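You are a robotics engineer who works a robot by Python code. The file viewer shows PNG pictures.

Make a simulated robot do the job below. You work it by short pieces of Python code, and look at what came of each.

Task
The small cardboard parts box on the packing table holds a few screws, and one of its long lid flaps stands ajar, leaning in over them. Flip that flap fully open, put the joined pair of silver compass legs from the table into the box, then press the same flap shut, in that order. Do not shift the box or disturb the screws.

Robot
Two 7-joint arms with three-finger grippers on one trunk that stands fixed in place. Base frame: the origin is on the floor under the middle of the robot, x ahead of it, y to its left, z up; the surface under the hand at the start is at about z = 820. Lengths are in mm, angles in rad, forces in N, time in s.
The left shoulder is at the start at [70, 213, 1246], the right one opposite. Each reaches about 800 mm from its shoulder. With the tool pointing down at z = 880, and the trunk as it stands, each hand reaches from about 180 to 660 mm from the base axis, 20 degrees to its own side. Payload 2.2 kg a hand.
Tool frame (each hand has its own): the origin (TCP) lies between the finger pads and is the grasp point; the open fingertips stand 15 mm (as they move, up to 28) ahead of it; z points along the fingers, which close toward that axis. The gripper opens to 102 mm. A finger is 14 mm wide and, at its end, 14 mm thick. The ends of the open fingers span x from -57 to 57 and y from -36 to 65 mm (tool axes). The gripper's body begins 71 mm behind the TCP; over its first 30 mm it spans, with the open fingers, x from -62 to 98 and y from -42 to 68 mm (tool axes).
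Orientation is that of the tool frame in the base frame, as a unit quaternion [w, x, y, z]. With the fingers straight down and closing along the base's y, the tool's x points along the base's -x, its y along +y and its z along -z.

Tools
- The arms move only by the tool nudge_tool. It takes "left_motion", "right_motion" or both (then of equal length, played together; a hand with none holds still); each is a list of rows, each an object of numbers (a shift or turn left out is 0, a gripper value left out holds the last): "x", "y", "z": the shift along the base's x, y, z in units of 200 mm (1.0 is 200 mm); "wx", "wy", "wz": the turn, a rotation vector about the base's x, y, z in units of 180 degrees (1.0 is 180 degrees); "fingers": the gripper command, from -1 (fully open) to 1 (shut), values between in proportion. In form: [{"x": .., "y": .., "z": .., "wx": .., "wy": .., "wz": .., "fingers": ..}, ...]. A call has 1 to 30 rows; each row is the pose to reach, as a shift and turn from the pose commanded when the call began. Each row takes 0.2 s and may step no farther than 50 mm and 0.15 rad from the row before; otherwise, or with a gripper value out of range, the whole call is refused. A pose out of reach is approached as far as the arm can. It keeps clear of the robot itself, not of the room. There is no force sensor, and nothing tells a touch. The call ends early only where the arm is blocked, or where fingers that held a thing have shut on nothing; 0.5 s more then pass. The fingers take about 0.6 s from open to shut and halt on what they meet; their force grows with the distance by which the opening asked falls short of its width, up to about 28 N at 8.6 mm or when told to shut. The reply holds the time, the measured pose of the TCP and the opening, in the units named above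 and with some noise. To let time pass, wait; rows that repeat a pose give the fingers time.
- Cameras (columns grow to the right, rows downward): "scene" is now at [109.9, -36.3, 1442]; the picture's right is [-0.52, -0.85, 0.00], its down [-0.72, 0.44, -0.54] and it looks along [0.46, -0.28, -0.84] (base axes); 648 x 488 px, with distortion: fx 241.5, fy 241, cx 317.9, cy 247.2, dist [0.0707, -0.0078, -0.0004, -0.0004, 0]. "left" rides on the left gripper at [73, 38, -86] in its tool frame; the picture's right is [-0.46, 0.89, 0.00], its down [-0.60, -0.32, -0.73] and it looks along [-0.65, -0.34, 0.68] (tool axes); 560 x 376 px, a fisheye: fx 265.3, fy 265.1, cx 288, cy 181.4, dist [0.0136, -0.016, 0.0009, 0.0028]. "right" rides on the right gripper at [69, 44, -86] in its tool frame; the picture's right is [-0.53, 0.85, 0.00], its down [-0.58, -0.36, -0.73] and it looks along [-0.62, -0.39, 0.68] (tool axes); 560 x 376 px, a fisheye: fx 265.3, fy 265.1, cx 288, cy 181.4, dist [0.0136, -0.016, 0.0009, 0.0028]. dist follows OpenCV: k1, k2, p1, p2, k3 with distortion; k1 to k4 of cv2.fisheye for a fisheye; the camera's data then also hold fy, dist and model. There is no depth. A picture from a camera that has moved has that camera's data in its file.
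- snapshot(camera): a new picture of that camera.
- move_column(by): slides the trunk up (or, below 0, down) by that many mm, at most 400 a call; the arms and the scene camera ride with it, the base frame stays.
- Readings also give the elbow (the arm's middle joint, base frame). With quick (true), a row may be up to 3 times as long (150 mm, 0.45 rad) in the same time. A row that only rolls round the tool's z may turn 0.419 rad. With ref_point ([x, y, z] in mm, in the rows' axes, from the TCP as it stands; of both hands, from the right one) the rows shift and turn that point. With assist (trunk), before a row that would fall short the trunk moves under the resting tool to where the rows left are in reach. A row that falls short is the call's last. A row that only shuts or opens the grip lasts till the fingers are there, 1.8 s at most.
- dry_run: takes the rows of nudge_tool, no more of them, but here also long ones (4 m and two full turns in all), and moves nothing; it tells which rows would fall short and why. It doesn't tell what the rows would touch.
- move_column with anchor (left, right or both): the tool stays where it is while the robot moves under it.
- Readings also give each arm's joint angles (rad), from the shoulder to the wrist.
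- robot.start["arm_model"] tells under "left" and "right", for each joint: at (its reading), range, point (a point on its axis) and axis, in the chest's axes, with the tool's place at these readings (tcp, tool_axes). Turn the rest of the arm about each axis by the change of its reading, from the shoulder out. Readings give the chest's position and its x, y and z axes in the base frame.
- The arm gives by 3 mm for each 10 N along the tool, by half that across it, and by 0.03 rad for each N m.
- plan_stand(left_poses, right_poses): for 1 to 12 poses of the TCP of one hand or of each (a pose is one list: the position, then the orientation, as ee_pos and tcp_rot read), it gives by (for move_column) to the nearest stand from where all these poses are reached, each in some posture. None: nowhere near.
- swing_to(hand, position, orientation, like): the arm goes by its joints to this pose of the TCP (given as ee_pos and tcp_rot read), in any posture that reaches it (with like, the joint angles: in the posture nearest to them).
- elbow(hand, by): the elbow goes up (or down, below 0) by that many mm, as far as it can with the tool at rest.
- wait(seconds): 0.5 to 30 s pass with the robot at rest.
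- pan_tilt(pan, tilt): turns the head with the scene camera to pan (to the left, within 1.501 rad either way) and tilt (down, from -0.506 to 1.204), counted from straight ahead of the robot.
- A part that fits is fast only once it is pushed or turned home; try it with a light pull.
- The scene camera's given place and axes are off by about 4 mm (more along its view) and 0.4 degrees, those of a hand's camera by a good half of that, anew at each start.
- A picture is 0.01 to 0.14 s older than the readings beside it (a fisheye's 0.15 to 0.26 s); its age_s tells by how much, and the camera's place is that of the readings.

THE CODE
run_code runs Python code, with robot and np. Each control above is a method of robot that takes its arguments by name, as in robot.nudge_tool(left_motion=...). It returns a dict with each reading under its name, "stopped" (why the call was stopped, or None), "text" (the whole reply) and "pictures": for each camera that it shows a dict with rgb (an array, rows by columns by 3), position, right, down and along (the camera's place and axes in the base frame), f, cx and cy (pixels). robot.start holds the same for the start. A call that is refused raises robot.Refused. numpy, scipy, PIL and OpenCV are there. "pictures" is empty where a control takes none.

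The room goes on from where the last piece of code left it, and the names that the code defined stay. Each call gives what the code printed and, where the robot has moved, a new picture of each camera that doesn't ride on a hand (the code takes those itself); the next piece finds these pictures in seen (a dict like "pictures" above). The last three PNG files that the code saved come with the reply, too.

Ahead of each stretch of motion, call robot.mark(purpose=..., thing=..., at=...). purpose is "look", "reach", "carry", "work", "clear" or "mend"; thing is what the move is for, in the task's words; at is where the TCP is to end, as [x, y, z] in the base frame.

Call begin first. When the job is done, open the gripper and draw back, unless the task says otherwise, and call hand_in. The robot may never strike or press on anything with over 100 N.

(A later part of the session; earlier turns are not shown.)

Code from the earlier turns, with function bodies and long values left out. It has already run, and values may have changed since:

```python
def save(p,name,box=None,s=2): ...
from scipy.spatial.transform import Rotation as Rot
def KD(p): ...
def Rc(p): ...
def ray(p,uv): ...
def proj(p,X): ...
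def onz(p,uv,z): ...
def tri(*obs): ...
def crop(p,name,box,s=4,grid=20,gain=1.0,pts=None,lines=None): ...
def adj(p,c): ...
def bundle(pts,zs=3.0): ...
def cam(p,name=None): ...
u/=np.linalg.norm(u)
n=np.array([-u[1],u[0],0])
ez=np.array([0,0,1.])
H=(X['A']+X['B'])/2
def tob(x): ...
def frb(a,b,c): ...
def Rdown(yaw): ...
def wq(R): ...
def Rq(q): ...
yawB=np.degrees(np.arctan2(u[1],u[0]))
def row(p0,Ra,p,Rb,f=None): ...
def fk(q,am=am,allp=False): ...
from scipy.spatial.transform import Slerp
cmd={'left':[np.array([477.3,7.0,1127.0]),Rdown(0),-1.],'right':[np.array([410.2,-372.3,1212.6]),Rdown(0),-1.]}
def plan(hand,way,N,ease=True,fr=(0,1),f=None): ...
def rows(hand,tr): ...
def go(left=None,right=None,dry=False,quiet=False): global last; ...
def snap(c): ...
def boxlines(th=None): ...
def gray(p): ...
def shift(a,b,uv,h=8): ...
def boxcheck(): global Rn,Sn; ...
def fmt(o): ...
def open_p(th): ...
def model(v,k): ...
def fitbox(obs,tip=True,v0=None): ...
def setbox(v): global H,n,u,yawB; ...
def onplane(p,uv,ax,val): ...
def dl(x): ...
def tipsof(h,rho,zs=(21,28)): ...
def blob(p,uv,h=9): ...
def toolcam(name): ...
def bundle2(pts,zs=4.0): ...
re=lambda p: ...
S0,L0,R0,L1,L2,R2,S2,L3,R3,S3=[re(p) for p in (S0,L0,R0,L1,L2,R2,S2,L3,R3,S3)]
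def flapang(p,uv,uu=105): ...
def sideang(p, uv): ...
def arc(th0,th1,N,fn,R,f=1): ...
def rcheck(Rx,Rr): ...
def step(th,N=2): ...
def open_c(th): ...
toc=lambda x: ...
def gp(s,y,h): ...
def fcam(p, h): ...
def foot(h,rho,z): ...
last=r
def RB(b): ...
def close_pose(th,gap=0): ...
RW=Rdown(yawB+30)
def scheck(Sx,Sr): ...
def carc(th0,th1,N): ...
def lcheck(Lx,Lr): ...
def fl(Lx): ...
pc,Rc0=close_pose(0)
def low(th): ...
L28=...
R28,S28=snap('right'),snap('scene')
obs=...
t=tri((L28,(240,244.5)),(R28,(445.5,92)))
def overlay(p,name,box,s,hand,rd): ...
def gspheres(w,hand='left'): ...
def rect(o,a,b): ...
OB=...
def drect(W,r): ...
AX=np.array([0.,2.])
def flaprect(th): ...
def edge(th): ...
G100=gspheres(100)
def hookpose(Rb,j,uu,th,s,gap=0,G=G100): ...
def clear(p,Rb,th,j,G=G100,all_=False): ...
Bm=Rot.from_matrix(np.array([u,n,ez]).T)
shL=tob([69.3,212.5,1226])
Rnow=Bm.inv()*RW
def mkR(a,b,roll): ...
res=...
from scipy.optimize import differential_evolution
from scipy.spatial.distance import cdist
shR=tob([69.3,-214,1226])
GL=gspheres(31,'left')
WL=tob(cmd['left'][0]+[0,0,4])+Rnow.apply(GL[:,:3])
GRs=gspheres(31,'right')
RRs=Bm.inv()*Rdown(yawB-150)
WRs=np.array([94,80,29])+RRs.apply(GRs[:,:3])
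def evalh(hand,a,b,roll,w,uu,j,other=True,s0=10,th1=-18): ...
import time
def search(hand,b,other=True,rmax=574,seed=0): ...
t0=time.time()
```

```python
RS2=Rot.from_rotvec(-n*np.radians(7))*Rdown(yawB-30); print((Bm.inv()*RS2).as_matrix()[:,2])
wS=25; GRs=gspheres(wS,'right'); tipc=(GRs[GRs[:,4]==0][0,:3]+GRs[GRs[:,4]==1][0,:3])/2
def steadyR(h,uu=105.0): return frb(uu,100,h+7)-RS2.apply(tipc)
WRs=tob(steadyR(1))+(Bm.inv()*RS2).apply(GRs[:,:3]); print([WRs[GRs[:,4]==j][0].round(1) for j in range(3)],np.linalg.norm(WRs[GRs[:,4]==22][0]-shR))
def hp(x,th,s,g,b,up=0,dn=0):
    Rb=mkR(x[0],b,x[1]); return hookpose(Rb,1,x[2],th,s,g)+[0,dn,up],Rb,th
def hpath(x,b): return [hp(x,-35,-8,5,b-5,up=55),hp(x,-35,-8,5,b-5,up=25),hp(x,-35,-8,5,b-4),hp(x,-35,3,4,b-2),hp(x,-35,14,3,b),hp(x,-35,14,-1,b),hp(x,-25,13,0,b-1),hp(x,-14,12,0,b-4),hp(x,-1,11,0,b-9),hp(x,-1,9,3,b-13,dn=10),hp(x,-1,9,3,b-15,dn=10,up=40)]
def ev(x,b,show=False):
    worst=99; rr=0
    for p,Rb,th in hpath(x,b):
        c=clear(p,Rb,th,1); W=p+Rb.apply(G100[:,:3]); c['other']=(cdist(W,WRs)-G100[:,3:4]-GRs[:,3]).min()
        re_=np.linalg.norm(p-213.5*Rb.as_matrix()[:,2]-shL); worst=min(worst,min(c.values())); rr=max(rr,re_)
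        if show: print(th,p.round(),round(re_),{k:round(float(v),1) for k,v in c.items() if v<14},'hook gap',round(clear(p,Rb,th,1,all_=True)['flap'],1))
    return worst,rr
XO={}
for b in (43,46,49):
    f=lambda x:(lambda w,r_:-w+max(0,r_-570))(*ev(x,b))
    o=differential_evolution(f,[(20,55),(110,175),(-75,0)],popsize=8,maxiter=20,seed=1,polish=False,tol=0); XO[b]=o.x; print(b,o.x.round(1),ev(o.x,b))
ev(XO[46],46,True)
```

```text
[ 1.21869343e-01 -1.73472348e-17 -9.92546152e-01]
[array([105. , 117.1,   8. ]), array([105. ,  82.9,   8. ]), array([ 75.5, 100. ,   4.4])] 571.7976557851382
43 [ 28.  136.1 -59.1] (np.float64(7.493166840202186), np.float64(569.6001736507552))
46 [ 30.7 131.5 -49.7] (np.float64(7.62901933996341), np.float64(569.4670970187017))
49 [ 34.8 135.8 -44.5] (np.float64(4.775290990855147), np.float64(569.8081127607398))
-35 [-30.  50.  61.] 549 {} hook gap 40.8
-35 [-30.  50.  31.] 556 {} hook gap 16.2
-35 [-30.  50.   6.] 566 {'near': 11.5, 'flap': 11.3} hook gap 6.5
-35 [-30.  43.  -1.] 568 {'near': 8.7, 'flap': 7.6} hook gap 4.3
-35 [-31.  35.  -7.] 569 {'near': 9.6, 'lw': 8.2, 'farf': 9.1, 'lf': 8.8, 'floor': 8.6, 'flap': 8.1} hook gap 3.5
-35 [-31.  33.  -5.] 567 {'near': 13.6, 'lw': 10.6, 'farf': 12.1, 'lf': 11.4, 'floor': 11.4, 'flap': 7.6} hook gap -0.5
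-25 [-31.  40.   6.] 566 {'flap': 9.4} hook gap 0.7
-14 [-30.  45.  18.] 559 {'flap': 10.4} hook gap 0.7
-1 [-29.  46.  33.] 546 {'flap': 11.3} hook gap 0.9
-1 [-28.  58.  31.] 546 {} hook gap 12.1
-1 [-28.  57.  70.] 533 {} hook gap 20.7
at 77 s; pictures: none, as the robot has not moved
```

```python
xo=XO[46]
def W_(h): return frb(*h[0]),Bm*h[1]
HP=hpath(xo,46); P0=W_(HP[1])
pl=cmd['left'][0]; pr=cmd['right'][0]; N=28
sl=Slerp([0,1],Rot.concatenate([RW,P0[1]]))
trl=plan('left',[(pl+[0,0,45],RW),(frb(-80,85,108),sl(0.35)),(frb(-40,55,85),sl(0.85)),W_(HP[0]),P0],N,f=-1,fr=(.3,.7))
trr=plan('right',[(pr+[0,0,40]+6*n,Rc0),(steadyR(40)-8*u,RS2),(steadyR(11),RS2)],16,f=0.48,fr=(.3,.7)); trr+=[trr[-1]]*(N-16)
for (p,R,f),(q,Q_,g) in zip(trl,trr):
    G=gspheres((1-f)*50); G2=gspheres((1-g)*50,'right'); Rb=Bm.inv()*R; c=clear(tob(p),Rb,-35,1,G,True); c2=clear(tob(q),Bm.inv()*Q_,-35,1,G2,True)
    o=(cdist(p+R.apply(G[:,:3]),q+Q_.apply(G2[:,:3]))-G[:,3:4]-G2[:,3]).min(); k=min(c,key=c.get); k2=min(c2,key=c2.get)
    print(tob(p).round(),k,round(c[k]),'| R',k2,round(c2[k2]),'| hands',round(o))
go(left=trl,right=trr,dry=True)
rest=[W_(h)+(-1,) for h in HP[2:]]
go(left=trl[1::2]+rest,right=trr[1::2]+[(steadyR(-3),RS2,.48)]*len(rest),dry=True)
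```

```text
[-94. 110.  35.] lf 4 | R flap 7 | hands 11
[-94. 110.  50.] lf 17 | R flap 17 | hands 11
[-94. 110.  64.] farf 25 | R flap 28 | hands 11
[-94. 110.  73.] farf 29 | R flap 37 | hands 10
[-93. 109.  80.] farf 35 | R flap 42 | hands 10
[-93. 107.  86.] farf 42 | R flap 47 | hands 11
[-91. 103.  93.] farf 50 | R flap 52 | hands 14
[-90. 100.  98.] lf 57 | R flap 58 | hands 18
[-87.  95. 103.] lf 61 | R rw 51 | hands 24
[-85.  90. 106.] lf 63 | R rw 44 | hands 30
[-81.  86. 108.] lf 65 | R rw 40 | hands 36
[-78.  83. 108.] lf 66 | R farf 38 | hands 42
[-74.  80. 107.] farf 64 | R rf 36 | hands 49
[-70.  77. 106.] farf 59 | R rf 25 | hands 56
[-66.  73. 104.] farf 54 | R rf 15 | hands 56
[-61.  70. 102.] farf 49 | R rf 8 | hands 57
[-56.  66.  99.] farf 45 | R rf 8 | hands 53
[-52.  63.  96.] farf 42 | R rf 8 | hands 44
[-48.  60.  92.] farf 39 | R rf 8 | hands 35
[-44.  58.  89.] farf 38 | R rf 8 | hands 29
[-41.  55.  86.] farf 39 | R rf 8 | hands 26
[-37.  53.  82.] farf 40 | R rf 8 | hands 23
[-34.  51.  77.] farf 42 | R rf 8 | hands 21
[-31.  50.  71.] farf 42 | R rf 8 | hands 19
[-30.  50.  64.] lw 36 | R rf 8 | hands 20
[-30.  50.  55.] lw 28 | R rf 8 | hands 22
[-30.  50.  41.] lw 21 | R rf 8 | hands 28
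[-30.  50.  31.] flap 16 | R rf 8 | hands 31
DRY: every row is in reach
DRY: every row is in reach
at 77 s; pictures: scene
```

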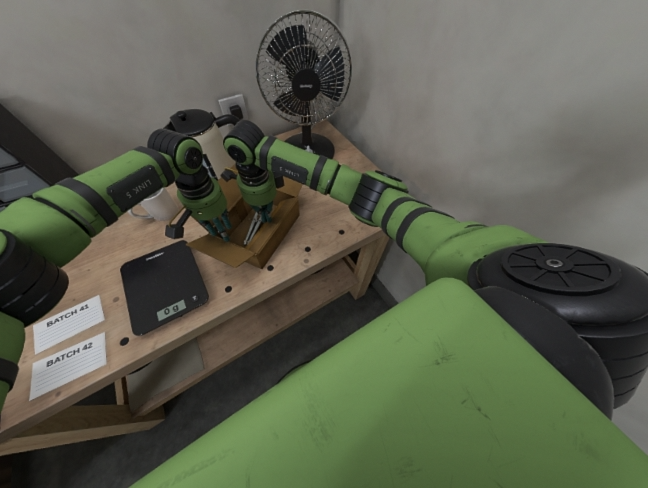

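```python
robot.mark(purpose='mend',thing='long lid flap: raise it back to level after pressing it too far',at=[float(a) for a in W_(HP[8])[0]])
r=go(left=trl,right=trr); print(r['text'])
L29,R29,S29=snap('left'),snap('right'),snap('scene')
def circ(p,c,r_):
    d=c-p['position']; d/=np.linalg.norm(d); a=np.cross(d,[.3,.5,.8]); a/=np.linalg.norm(a); b=np.cross(d,a)
    q=[c+r_*(a*np.cos(x)+b*np.sin(x)) for x in np.linspace(0,2*np.pi,13)]; return list(zip(q[:-1],q[1:]))
def tipc3(h):
    G=gspheres(last[h+'_width'],h); return [np.array(last[h+'_ee_pos'])+Rq(last[h+'_tcp_rot']).apply(G[G[:,4]==j][0,:3]) for j in range(3)]
def flines(th):
    t=np.radians(th); e=edge(th)+4*np.array([-np.sin(t),np.cos(t)]); return [(frb(-104,*e),frb(104,*e))]
rim=[(frb(103.3,3,0),frb(103.3,141,0)),(frb(107.5,0,0),frb(107.5,144,0))]
QL=fcam(L29,'left'); QR=fcam(R29,'right')
crop(QL,'left.png',(0,0,560,376),2,gain=1.3,lines=boxlines()+flines(-35))
crop(QR,'right.png',(0,0,420,300),3,gain=1.3,lines=rim+foot('right',r['right_width']/2+7.3,H[2])+flines(-35)+sum([circ(QR,c,7) for c in tipc3('left')],[]))
print([tob(c).round(1) for c in tipc3('right')],[tob(c).round(1) for c in tipc3('left')])
```

```text
left pos [537.8, -99.4, 934.7] err [0.5 0.1 1.7] rot err [-0.05  0.2  -0.26] w 99.5 chest [0.7, -0.3, 1225.8] stopped None t 83.3
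right pos [644.5, -176.7, 940.4] err [-1.  -1.   0.3] rot err [-0.01 -0.27 -0.1 ] w 23.0 chest [0.7, -0.3, 1225.8] stopped None t 83.3
clock: 83.3
left_ee_pos: [537.8, -99.4, 934.7]
left_tcp_rot: [0.388, 0.713, -0.562, 0.16]
left_width: 99.5
left_joint angles: [1.197, 0.089, -1.361, 0.796, -1.098, 1.162, -0.888]
left_elbow: [355.2, 213.7, 1124.2]
right_ee_pos: [644.5, -176.7, 940.4]
right_tcp_rot: [0.061, 0.691, 0.72, -0.013]
right_width: 23.0
right_joint angles: [1.306, 0.175, -1.126, 0.642, -2.164, 1.567, -1.206]
right_elbow: [362.6, -239.8, 1158.4]
left joints allow a turn about the tool's z of: [2.094, -4.189]
right joints allow a turn about the tool's z of: [4.363, -1.745]
trunk travel left (down, up): [-763.0, 177.0]
chest position: [0.7, -0.3, 1225.8]
chest axes: [[1.0, 0.0, 0.0], [0.0, 1.0, 0.0], [0.0, 0.0, 1.0]]
head pan, tilt: [-0.546, 1.004]
[array([104.9, 114.9,  18.3]), array([104.8,  82.3,  18.2]), array([76.9, 98.7, 14.8])] [array([-50.3,  -1.5,  48.1]), array([-49.3,  73.1, -16.6]), array([24. , 63.7, 49. ])]
at 83 s; pictures: scene, left.png, right.png
```

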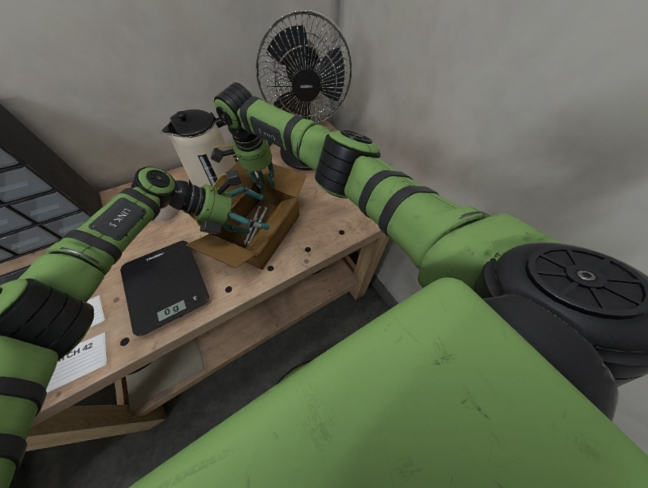

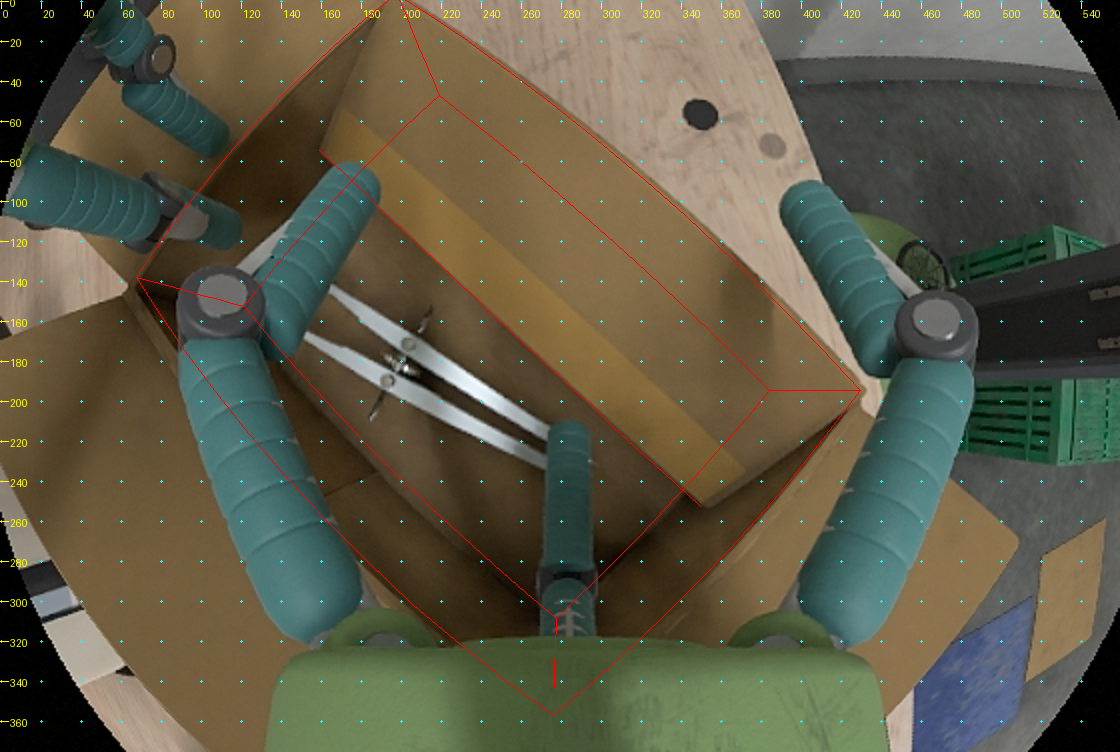

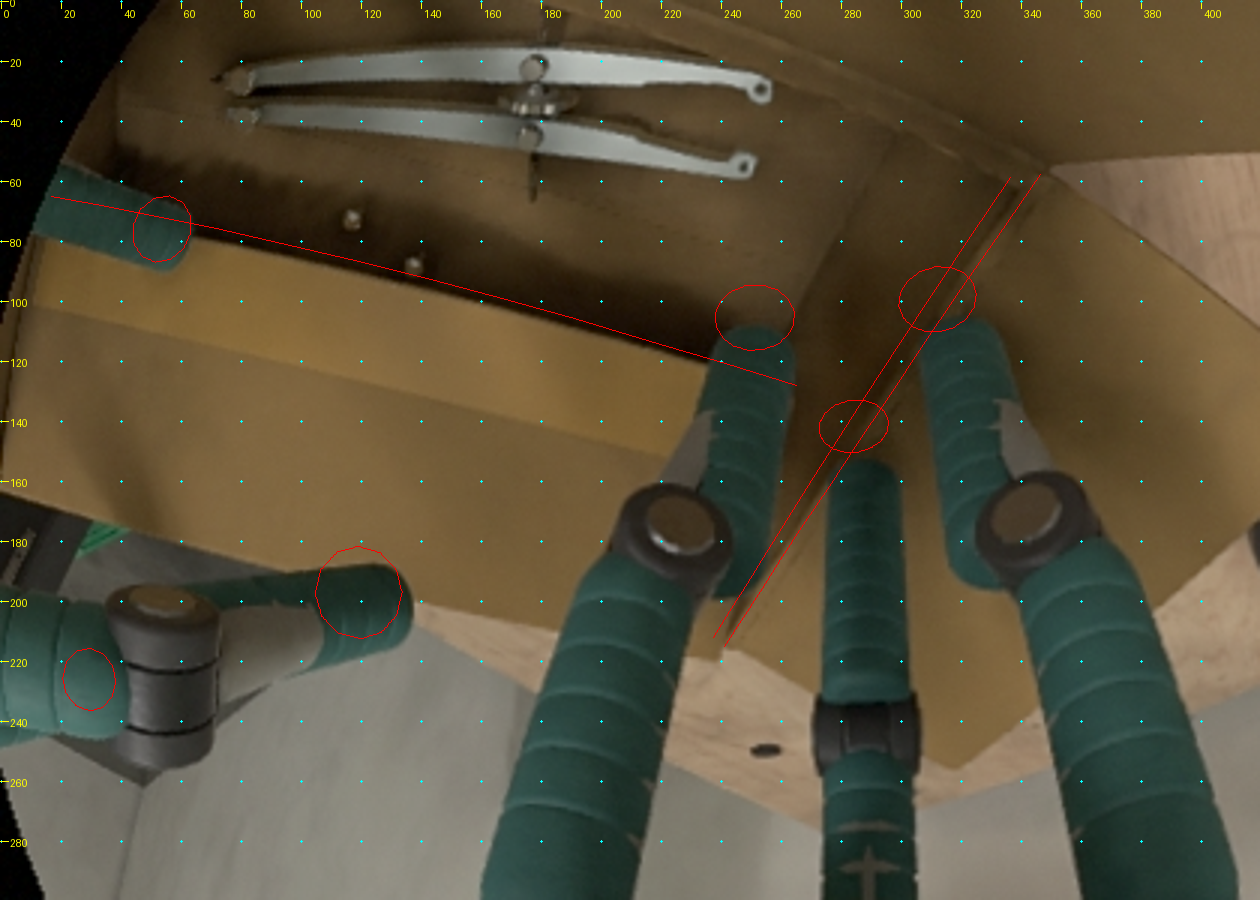

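```python
way=[W_(hp(xo,-35,-8,6,42)),W_(hp(xo,-35,3,5.5,44)),W_(hp(xo,-35,14,5,46))]
N=9
trr=plan('right',[(steadyR(-3.2,106.0),RS2)],5); trr+=[trr[-1]]*(N-5)
r=go(left=plan('left',way,N),right=trr)
L30,R30,S30=snap('left'),snap('right'),snap('scene')
QL=fcam(L30,'left'); QR=fcam(R30,'right')
SP=dict(A0=(261,266),lN=(234,265),lF=(190,243),rN=(305,175))
def scheck(Sx,Sr):
    ref=(shift(Sr,Sx,(228,289))+shift(Sr,Sx,(307,249)))/2
    return {k:(shift(Sr,Sx,uv,5)-ref).round(2) for k,uv in SP.items()}
print(fmt(scheck(S30,S29)))
crop(QL,'left.png',(120,40,440,320),3,gain=1.4,lines=flines(-35))
crop(QR,'right.png',(0,0,420,300),3,gain=1.5)
def gapnow(th):
    c=tob(tipc3('left')[1])[1:]; z=(Bm.inv()*Rq(last['left_tcp_rot'])).as_matrix()[:,2]; zp=z[1:]/np.linalg.norm(z[1:]); m=np.array([zp[1],-zp[0]]); d=c-edge(th)
    return 's',round(d@zp,1),'gap',round(-d@m-7,1)
print(gapnow(-35),gapnow(-36))
```

```text
left pos [524.3, -104.2, 896.4] err [-1.7  1.2  3. ] rot err [ 0.26 -0.08  0.12] w 99.5 chest [-2.6, 0.5, 1226.0] stopped None t 85.6
right pos [644.9, -176.0, 929.7] err [-1.2  0.5  3.8] rot err [-0.24 -0.52 -0.26] w 23.0 chest [-2.6, 0.5, 1226.0] stopped None t 85.6
A0(0.18,-0.13) lN(0.24,1.30) lF(0.59,0.80) rN(-0.54,0.44)
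('s', np.float64(12.4), 'gap', np.float64(2.0)) ('s', np.float64(11.2), 'gap', np.float64(1.8))
at 86 s; pictures: scene, left.png, right.png
```

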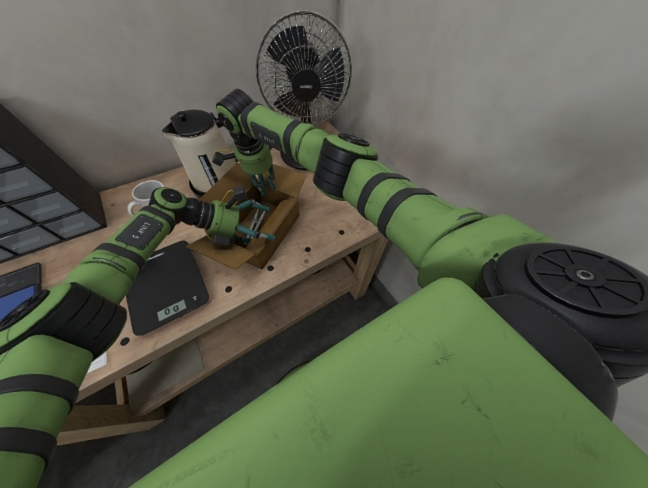

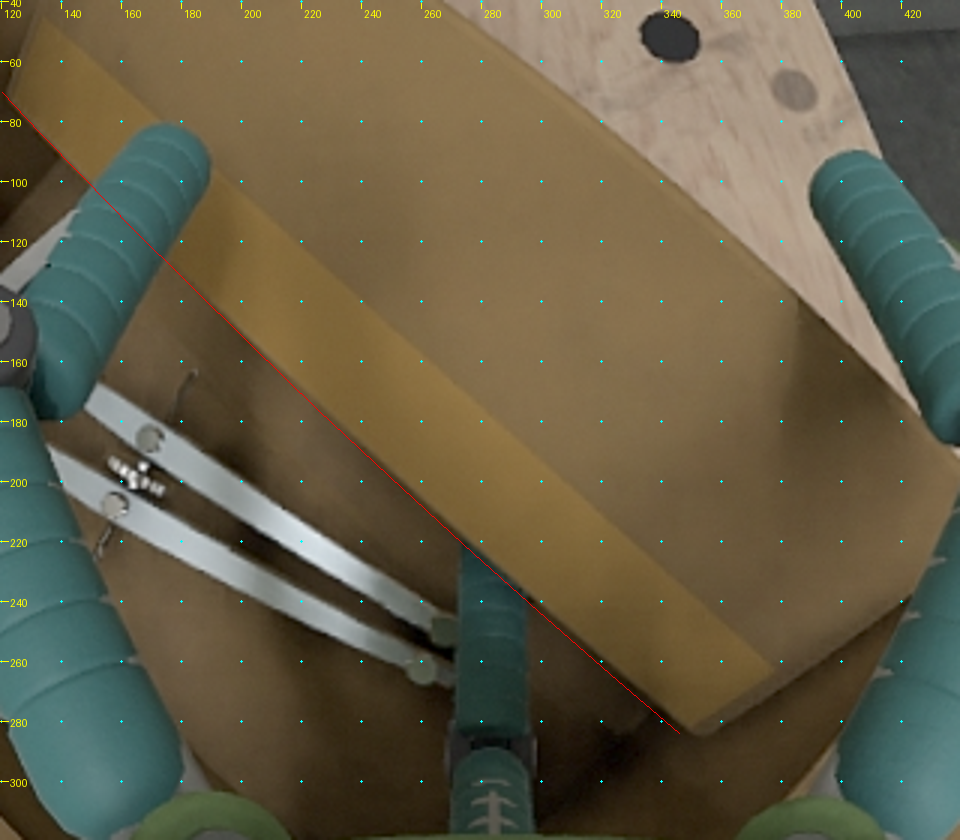

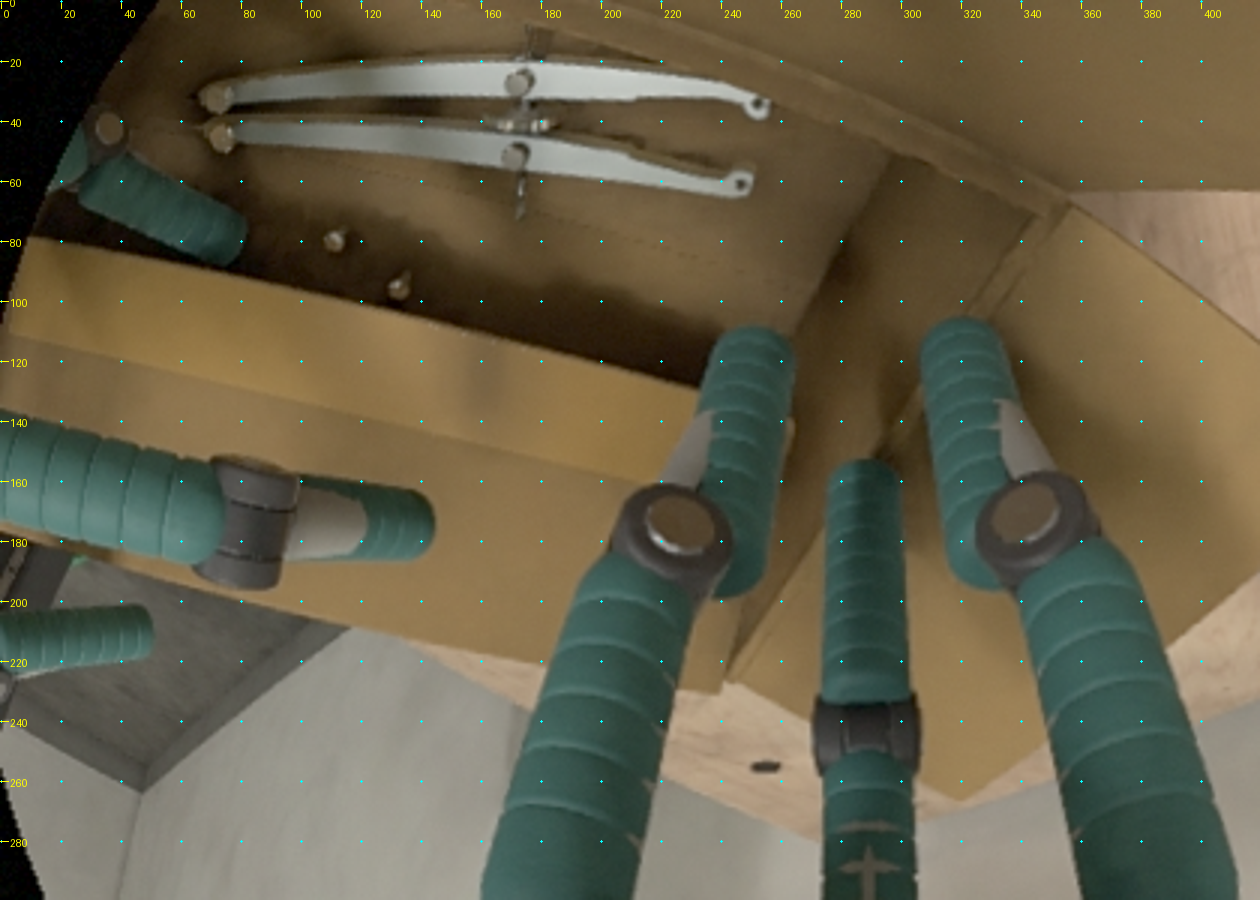

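```python
crop(QR,'right.png',(0,20,150,130),7,gain=1.6,grid=10,lines=flines(-35)+circ(QR,tipc3('left')[1],7))
crop(S29,'a.png',(175,200,285,280),9,grid=10,gain=1.3); crop(S30,'b.png',(175,200,285,280),9,grid=10,gain=1.3)
# edge from both cameras in the (n,z) plane
def line2(p,uv):
    o,d=ray(p,uv); return tob(o)[1:],np.array([d@n,d[2]])/np.hypot(d@n,d[2])
def isect(l1,l2): t=np.linalg.solve(np.array([l1[1],-l2[1]]).T,l2[0]-l1[0]); return l1[0]+t[0]*l1[1]
lR=line2(QR,(70,90.3)); lL=line2(QL,(284,227.5)); print(lR,lL,'edge',isect(lR,lL),'model',tob(flines(-35)[0][0]))
tt=tri((QR,(72,78.5)),(QL,(284.3,220.3))); print('tip',tob(tt[0]),tt[1],tob(tipc3('left')[1]))
```

```text
(array([170.82547866, 107.64748531]), array([-0.61089114, -0.7917146 ])) (array([ 56.05908947, 111.30165336]), array([ 0.02539591, -0.99967747])) edge [ 59.80705843 -36.23233003] model [-104.           60.94525211  -38.23277577]
tip [-51.40123096  56.20938302 -55.95421969] [1.0, 1.0] [-51.55734654  56.05413317 -56.64082603]
at 86 s; pictures: right.png, a.png, b.png
```

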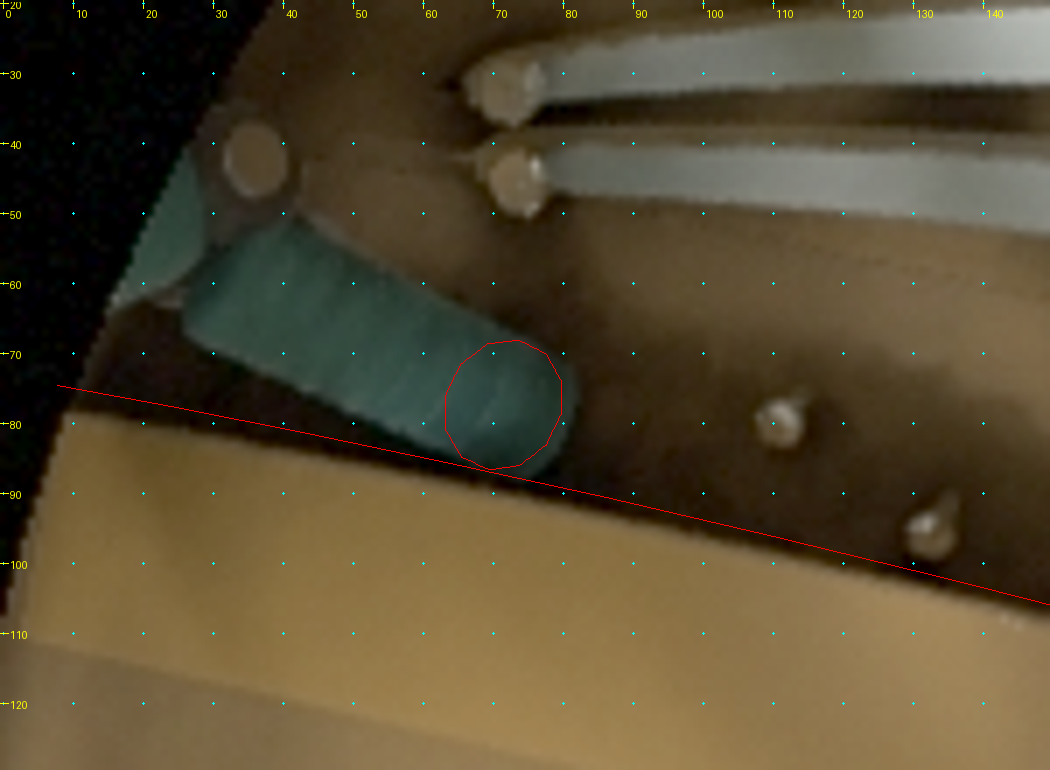

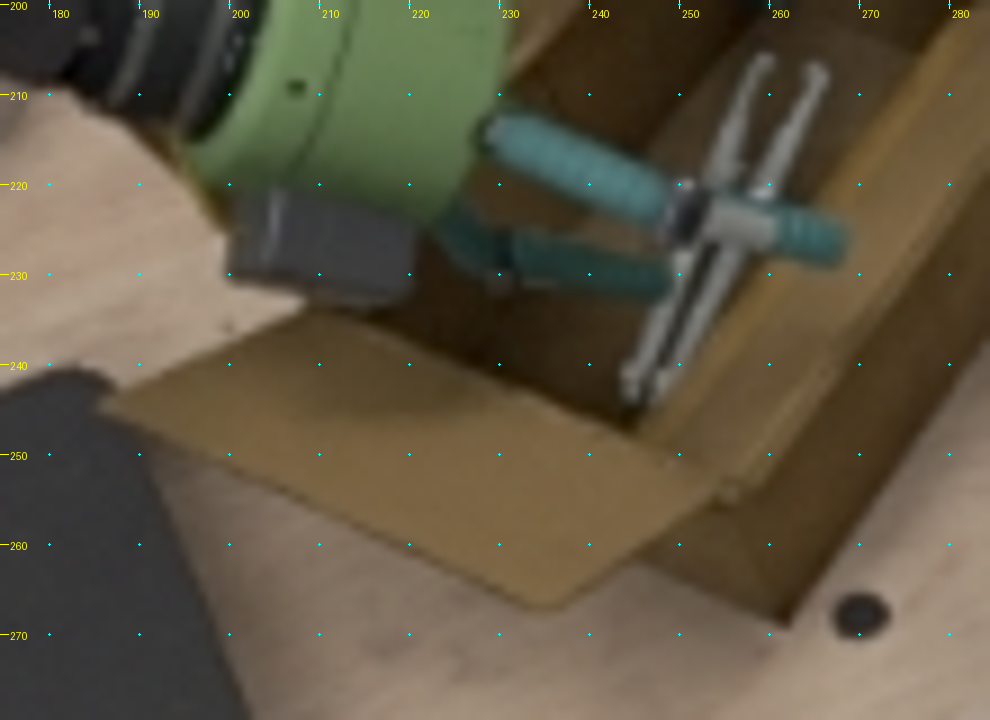

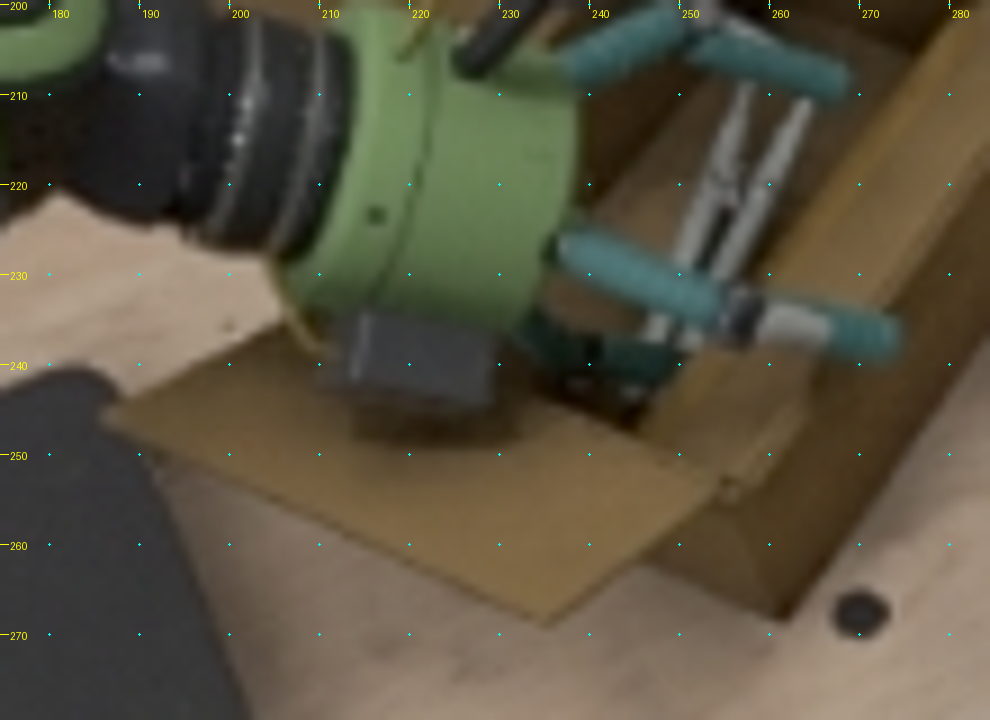

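```python
way=[W_(hp(xo,-35,14,1.6,46)),W_(hp(xo,-31,14,1.1,46)),W_(hp(xo,-25,14,0.9,46))]
r=go(left=plan('left',way,6))
L31,R31,S31=snap('left'),snap('right'),snap('scene')
QL=fcam(L31,'left'); QR=fcam(R31,'right')
def rchk(Rx): return {k:shift(R30,Rx,uv,7) for k,uv in dict(nut=(73,39),eye=(246,60),C=(354,66),B=(241,227)).items()}
print(fmt(scheck(S31,S30)),'|',fmt(rchk(R31)),r['right_ee_pos'],gapnow(-25))
crop(QL,'left.png',(120,40,440,320),3,gain=1.4,lines=flines(-35)+flines(-25))
crop(QR,'right.png',(0,0,420,300),3,gain=1.5,lines=flines(-35)+flines(-25))
```

```text
left pos [528.7, -102.2, 908.2] err [-0.5  1.1  1. ] rot err [ 0.03 -0.13  0.28] w 100.2 chest [-2.3, 0.6, 1226.0] stopped None t 87.8
A0(-0.02,-0.15) lN(-0.06,-0.37) lF(0.03,-0.14) rN(0.04,-0.14) | nut(-1.10,0.78) eye(-0.34,0.27) C(0.38,0.52) B(0.49,0.38) [645.1, -175.9, 929.5] ('s', np.float64(13.1), 'gap', np.float64(0.3))
at 88 s; pictures: scene, left.png, right.png
```

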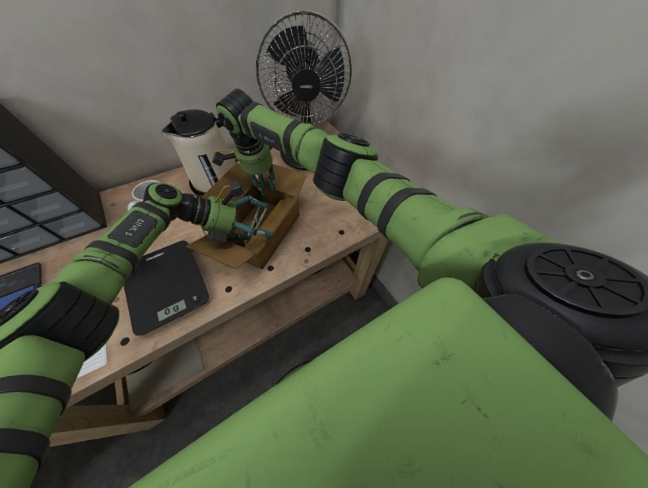

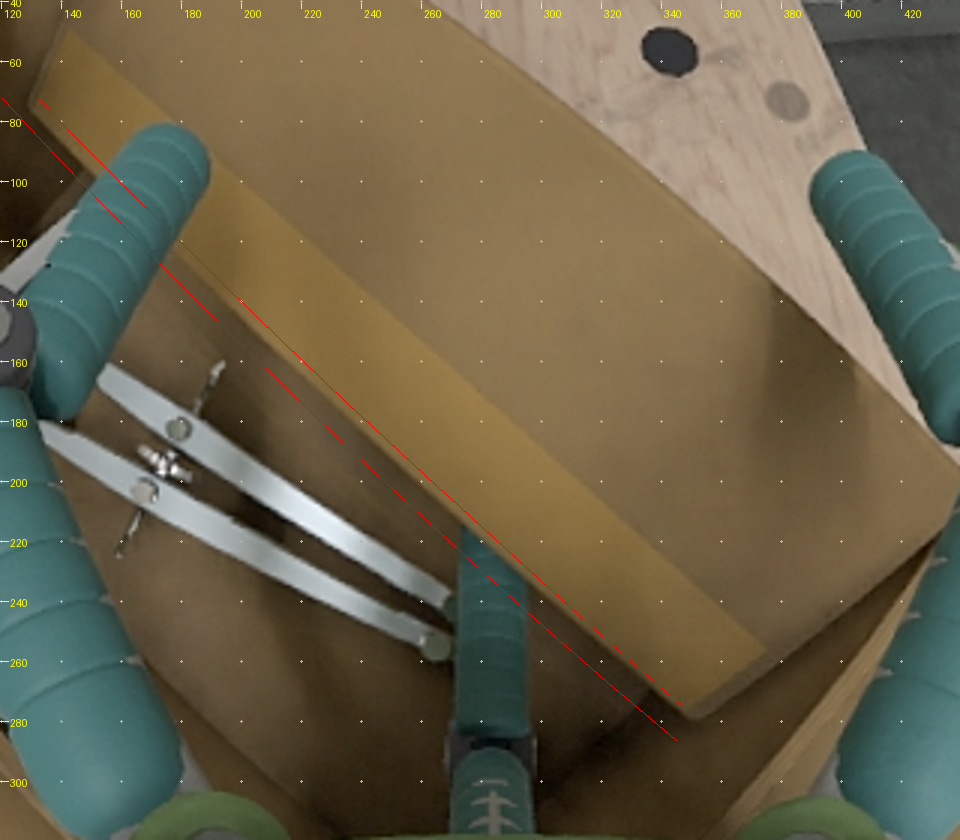

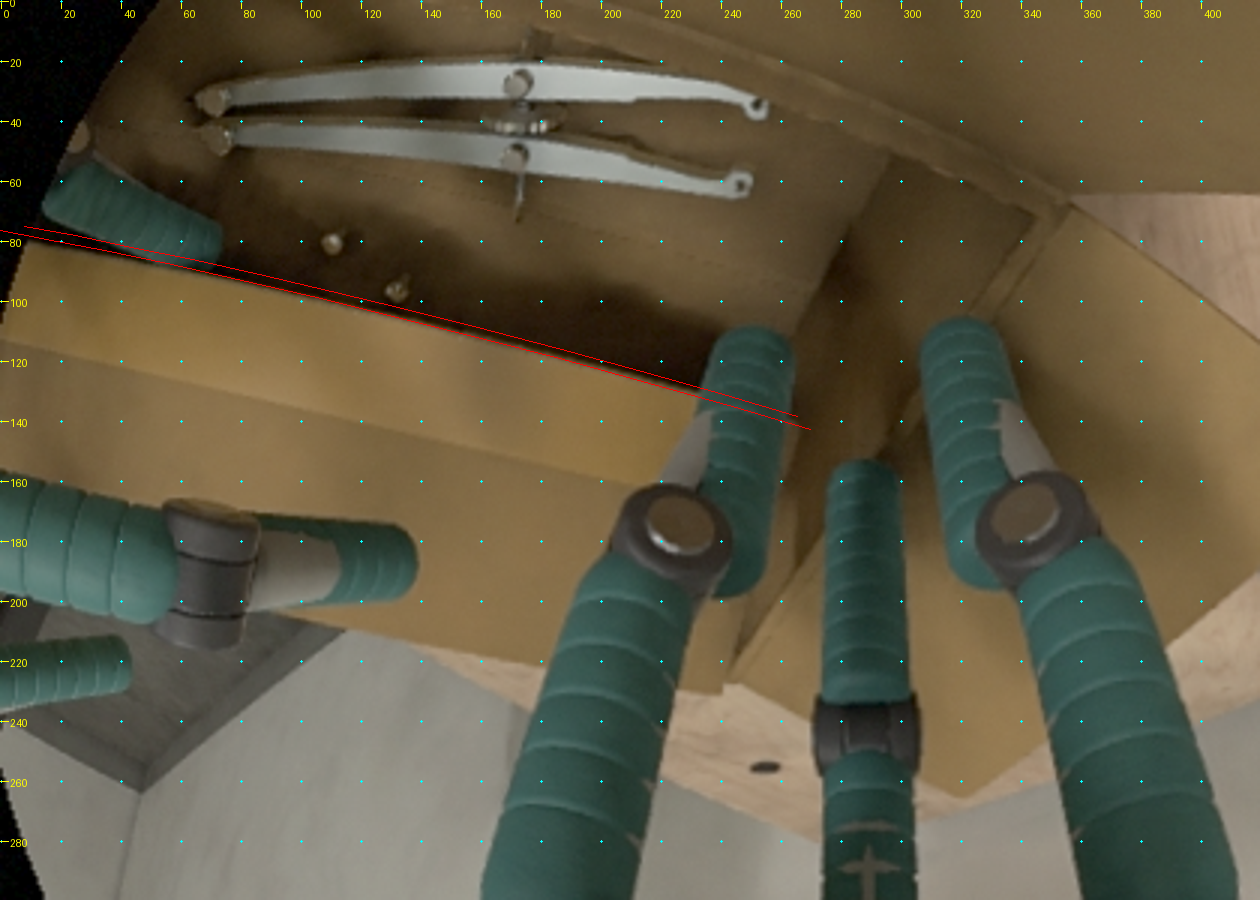

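```python
way=[W_(hp(xo,-19,14,0.6,45)),W_(hp(xo,-12,13.5,0.3,43))]
r=go(left=plan('left',way,6))
L32,R32,S32=snap('left'),snap('right'),snap('scene')
QL=fcam(L32,'left'); QR=fcam(R32,'right')
print(fmt(scheck(S32,S30)),'|',fmt(rchk(R32)),r['right_ee_pos'],gapnow(-12))
crop(QL,'left.png',(60,0,460,320),3,gain=1.4,lines=flines(-12))
crop(QR,'right.png',(0,0,420,300),3,gain=1.5,lines=flines(-12))
```

```text
left pos [533.2, -102.7, 921.5] err [-0.  -1.1 -0.6] rot err [-0.14  0.07 -0.28] w 100.2 chest [-0.9, 0.1, 1224.9] stopped None t 89.7
A0(0.50,-0.86) lN(1.28,-1.70) lF(-0.62,-0.68) rN(0.10,-0.36) | nut(-3.56,5.40) eye(-0.43,2.15) C(1.82,2.57) B(3.68,1.87) [646.5, -176.7, 928.6] ('s', np.float64(14.4), 'gap', np.float64(0.5))
at 90 s; pictures: scene, left.png, right.png
```

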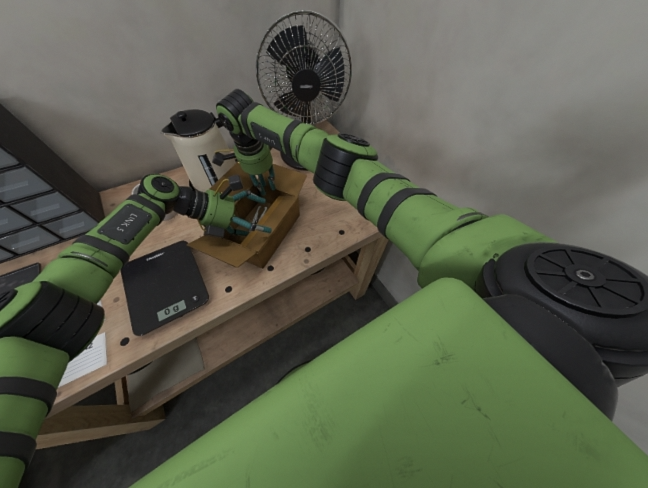

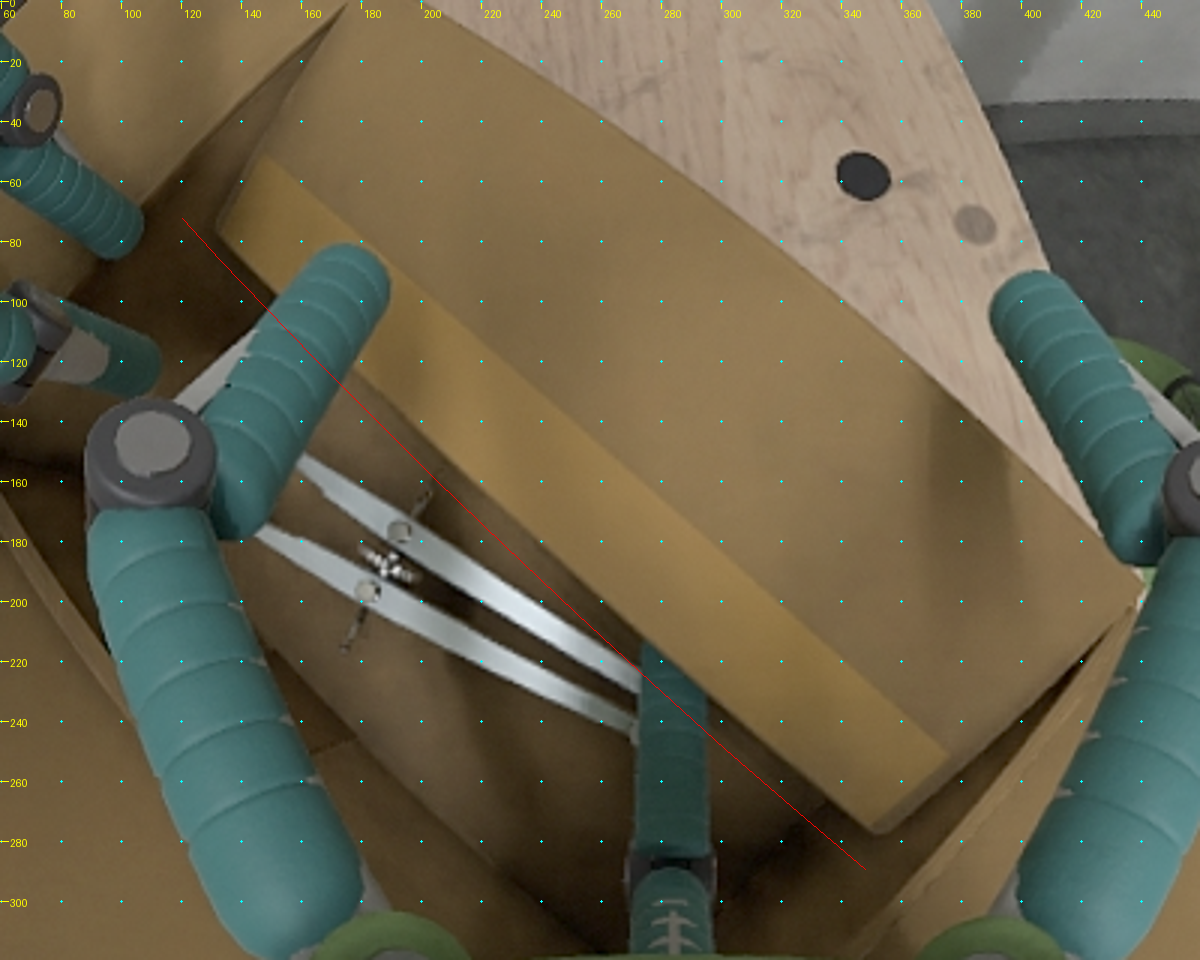

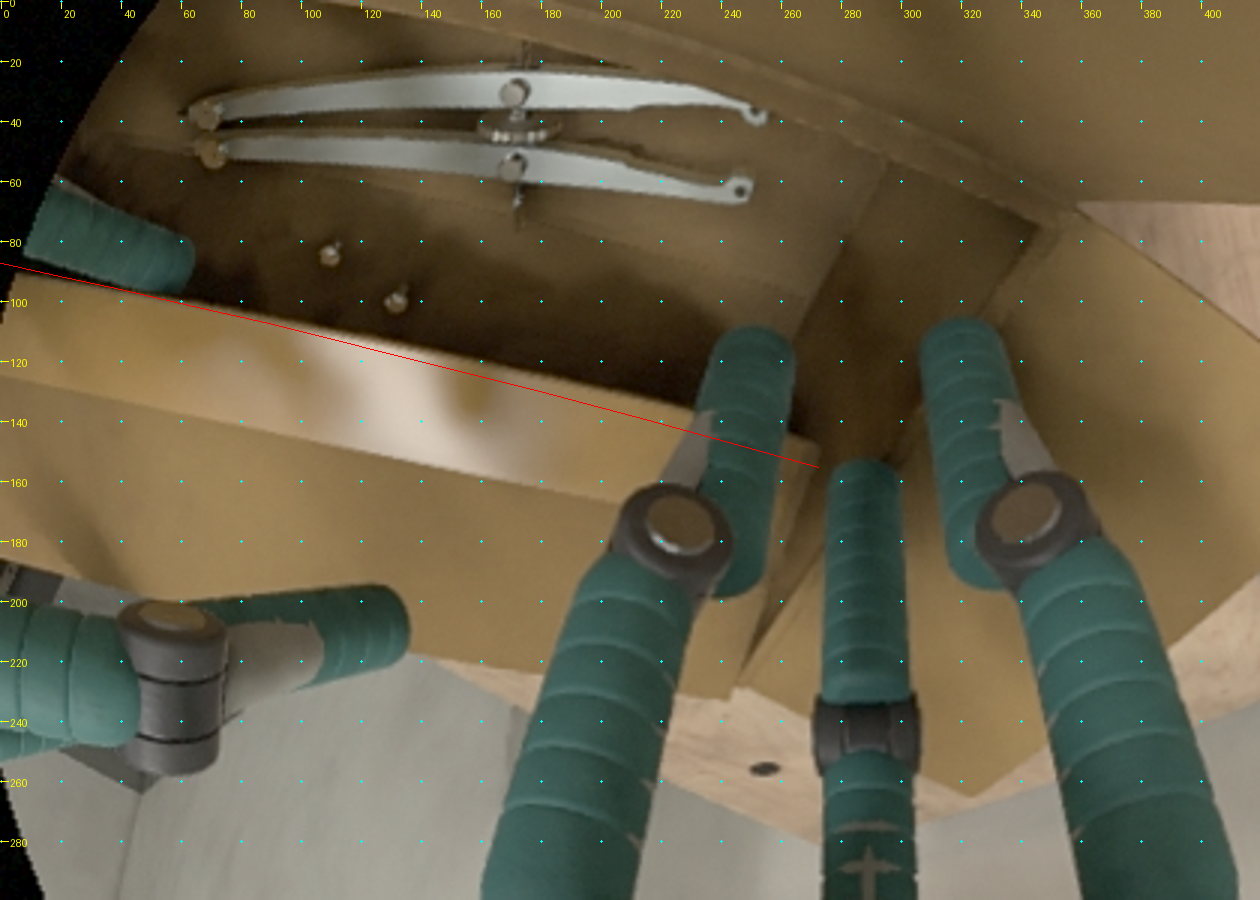

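```python
gs0=gspheres
def gspheres(w,hand='left'):
    ex=[(-55,y,z,8,24) for y in (-10,10) for z in (-88,-102,-116)]
    return np.vstack([gs0(w,hand),ex])
G100=gspheres(100)
print('check of model at the brush',{k:round(float(v),1) for k,v in clear(tob([524.3,-104.2,896.4]),mkR(xo[0],46,xo[1]),-35,1,G100).items() if v<10})
tR=tri((QL,(131.5,76.5)),(QR,(272,147))); print('tipR',tob(tR[0]),tR[1]); print('edge at hook',isect(line2(QR,(55,98.3)),line2(QL,(284,222))))
GRs=gspheres(23,'right'); WRs=tob(steadyR(1,106))+(Bm.inv()*RS2).apply(GRs[:,:3])
def hp2(x,th,s,g,b,up=0,dn=0):
    Rb=mkR(x[0],b,x[1]); return hookpose(Rb,1,x[2],th,s,g,gspheres(x[3]))+[0,dn,up],Rb,th
def ev2(x,b,show=False):
    worst=99; rr=0; G=gspheres(x[3])
    for p,Rb,th in [hp2(x,-21,13,3,b),hp2(x,-21,13,0,b),hp2(x,-10,11,0,b),hp2(x,0,8,0,b),hp2(x,0,8,3,b,dn=12),hp2(x,0,8,3,b,dn=12,up=35)]:
        c=clear(p,Rb,th,1,G); c['other']=(cdist(p+Rb.apply(G[:,:3]),WRs)-G[:,3:4]-GRs[:,3]).min()-4
        re_=np.linalg.norm(p-213.5*Rb.as_matrix()[:,2]-shL); worst=min(worst,min(c.values())); rr=max(rr,re_)
        if show: print(th,p.round(),round(re_),{k:round(float(v),1) for k,v in c.items() if v<16})
    return worst,rr
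XO2={}
for b in (36,40):
  for uu in (0,15,30):
    f=lambda y:(lambda w,r_:-w+max(0,r_-570))(*ev2([y[0],y[1],uu,y[2]],b))
    o=differential_evolution(f,[(25,60),(90,180),(40,100)],popsize=8,maxiter=20,seed=1,polish=False,tol=0); x=[o.x[0],o.x[1],uu,o.x[2]]; XO2[b,uu]=x; print(b,np.round(x,1),np.round(ev2(x,b),1))
```

```text
check of model at the brush {'lw': -0.4, 'lf': -8.4, 'flap': 9.0}
tipR [105.91110974  68.34847134 -24.65421969] [1.2, 1.2]
edge at hook [ 67.27700391 -17.65344803]
36 [ 47.6 166.3   0.   63. ] [  3.9 561.5]
36 [ 54.6 176.4  15.   73.9] [  2.2 561.6]
36 [ 51.5 112.9  30.   99.9] [-3.000e-01  5.388e+02]
40 [ 48.4 162.9   0.   66.6] [  0.6 564.8]
40 [ 58.  174.6  15.   78.5] [1.000e-01 5.586e+02]
40 [ 52.4 113.1  30.   99.9] [ -0.9 542. ]
at 90 s; pictures: none, as the robot has not moved
```

```python
def ev3(x,b,show=False,Wo=None,th0=-21):
    worst=99; rr=0; G=gspheres(x[3])
    for p,Rb,th in [hp2(x,th0,12,2,b),hp2(x,-10,10,0,b-2),hp2(x,0,8,0,b-5),hp2(x,0,8,3,b-8,dn=9),hp2(x,0,8,3,b-8,dn=9,up=25)]:
        c=clear(p,Rb,th,1,G); info=''
        if Wo is not None:
            D=cdist(p+Rb.apply(G[:,:3]),Wo)-G[:,3:4]-GRs[:,3]; i,j=np.unravel_index(D.argmin(),D.shape); c['other']=D.min()-3; info=(G[i,4],GRs[j,4])
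        re_=np.linalg.norm(p-213.5*Rb.as_matrix()[:,2]-shL); worst=min(worst,min(c.values())); rr=max(rr,re_)
        if show: print(th,p.round(),round(re_),{k:round(float(v),1) for k,v in c.items() if v<14},info)
    return worst,rr
ev3(XO2[36,0],36,True,WRs)
for nm,Wo in (('pin',WRs),('nopin',None)):
 for b in (34,39):
  for uu in ((-25,-12,0) if Wo is not None else (0,20)):
    f=lambda y:(lambda w,r_:-w+max(0,r_-572))(*ev3([y[0],y[1],uu,y[2]],b,Wo=Wo))
    o=differential_evolution(f,[(20,60),(80,190),(30,100)],popsize=10,maxiter=25,seed=2,polish=False,tol=0); x=[o.x[0],o.x[1],uu,o.x[2]]; XO2[nm,b,uu]=x; print(nm,b,np.round(x,1),np.round(ev3(x,b,Wo=Wo),1))
```

```text
-21 [ 9. 74.  1.] 559 {'far': 12.7, 'lw': 5.3, 'farf': 6.8, 'lf': 6.9, 'flap': 6.1} (np.float64(2.0), np.float64(2.0))
-10 [ 9. 77. 17.] 551 {'flap': 5.3, 'other': 13.6} (np.float64(2.0), np.float64(2.0))
0 [ 9. 79. 31.] 543 {'flap': 6.5, 'other': 4.9} (np.float64(2.0), np.float64(12.0))
0 [10. 90. 30.] 545 {'other': 8.9} (np.float64(2.0), np.float64(12.0))
0 [10. 90. 55.] 538 {'other': 3.6} (np.float64(2.0), np.float64(12.0))
pin 34 [ 38.2 154.1 -25.   73.3] [  8.1 556.4]
pin 34 [ 41.5 159.4 -12.   61.2] [  7.  558.3]
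pin 34 [ 44.3 167.1   0.   50.2] [  5.8 562.3]
pin 39 [ 36.6 150.6 -25.   71.4] [  9.1 568.9]
pin 39 [ 48.3 168.7 -12.   81.9] [  5.2 558.1]
pin 39 [ 51.8 173.7   0.   87.4] [  4.2 561.9]
nopin 34 [ 34.9 134.3   0.   99.9] [ 10.2 571.8]
nopin 34 [ 39.3 129.5  20.  100. ] [  9.5 569.7]
nopin 39 [ 35.8 127.6   0.   99.9] [ 10.8 571.8]
nopin 39 [ 40.5 126.1  20.  100. ] [  9.9 571.5]
at 90 s; pictures: none, as the robot has not moved
```

```python
RS3=Rot.from_rotvec(-n*np.radians(4))*Rdown(yawB-30)
GRs=gspheres(0.5,'right'); tipc3_=(GRs[GRs[:,4]==0][0,:3]+GRs[GRs[:,4]==1][0,:3])/2
def steady3(h,uu=105.0): return frb(uu,93,h+7)-RS3.apply(tipc3_)
WRs=tob(steady3(1))+(Bm.inv()*RS3).apply(GRs[:,:3]); print(tipc3_,np.linalg.norm(WRs[GRs[:,4]==22][0]-shR))
for b in (35,40):
  for uu in (-20,-10,0):
   for wr in ((99.9,100),(40,100)):
    f=lambda y:(lambda w,r_:-w+max(0,r_-572))(*ev3([y[0],y[1],uu,y[2]],b,Wo=WRs))
    o=differential_evolution(f,[(20,60),(80,190),wr],popsize=10,maxiter=25,seed=2,polish=False,tol=0); x=[o.x[0],o.x[1],uu,o.x[2]]; XO2['c',b,uu,wr[0]]=x; print(b,np.round(x,1),np.round(ev3(x,b,Wo=WRs),1))
ev3(XO2['c',40,-10,99.9],40,True,WRs)
```

```text
[-3.2692459  1.8875    19.3678575] 573.9736354656746
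35 [ 38.8 129.3 -20.  100. ] [  9.7 542.2]
35 [ 34.6 150.3 -20.   83.5] [  9.2 571.3]
35 [ 41.5 124.9 -10.  100. ] [  8.7 538.5]
35 [ 37.4 152.9 -10.   74.6] [  8.5 571. ]
35 [ 44.5 121.6   0.  100. ] [  7.3 535.5]
35 [ 39.9 155.7   0.   67. ] [  7.7 572. ]
40 [ 36.5 126.3 -20.  100. ] [ 10.8 555.4]
40 [ 36.  143.5 -20.   85. ] [  9.8 571.6]
40 [ 39.9 122.9 -10.  100. ] [  9.2 549.7]
40 [ 38.9 146.8 -10.   75.3] [  8.9 572. ]
40 [ 42.1 119.7   0.  100. ] [  7.5 548.5]
40 [ 42.2 150.4   0.   67.2] [  8.  571.5]
-21 [-2. 36.  8.] 550 {'near': 10.8, 'lw': 9.6, 'lf': 10.7, 'flap': 9.2} (np.float64(12.0), np.float64(20.0))
-10 [-2. 39. 23.] 543 {'flap': 10.2} (np.float64(12.0), np.float64(20.0))
0 [-1. 41. 36.] 535 {'flap': 11.8} (np.float64(12.0), np.float64(20.0))
0 [ 0. 51. 33.] 537 {'other': 13.6} (np.float64(12.0), np.float64(20.0))
0 [ 0. 51. 58.] 531 {'other': 9.2} (np.float64(2.0), np.float64(20.0))
at 90 s; pictures: none, as the robot has not moved
```

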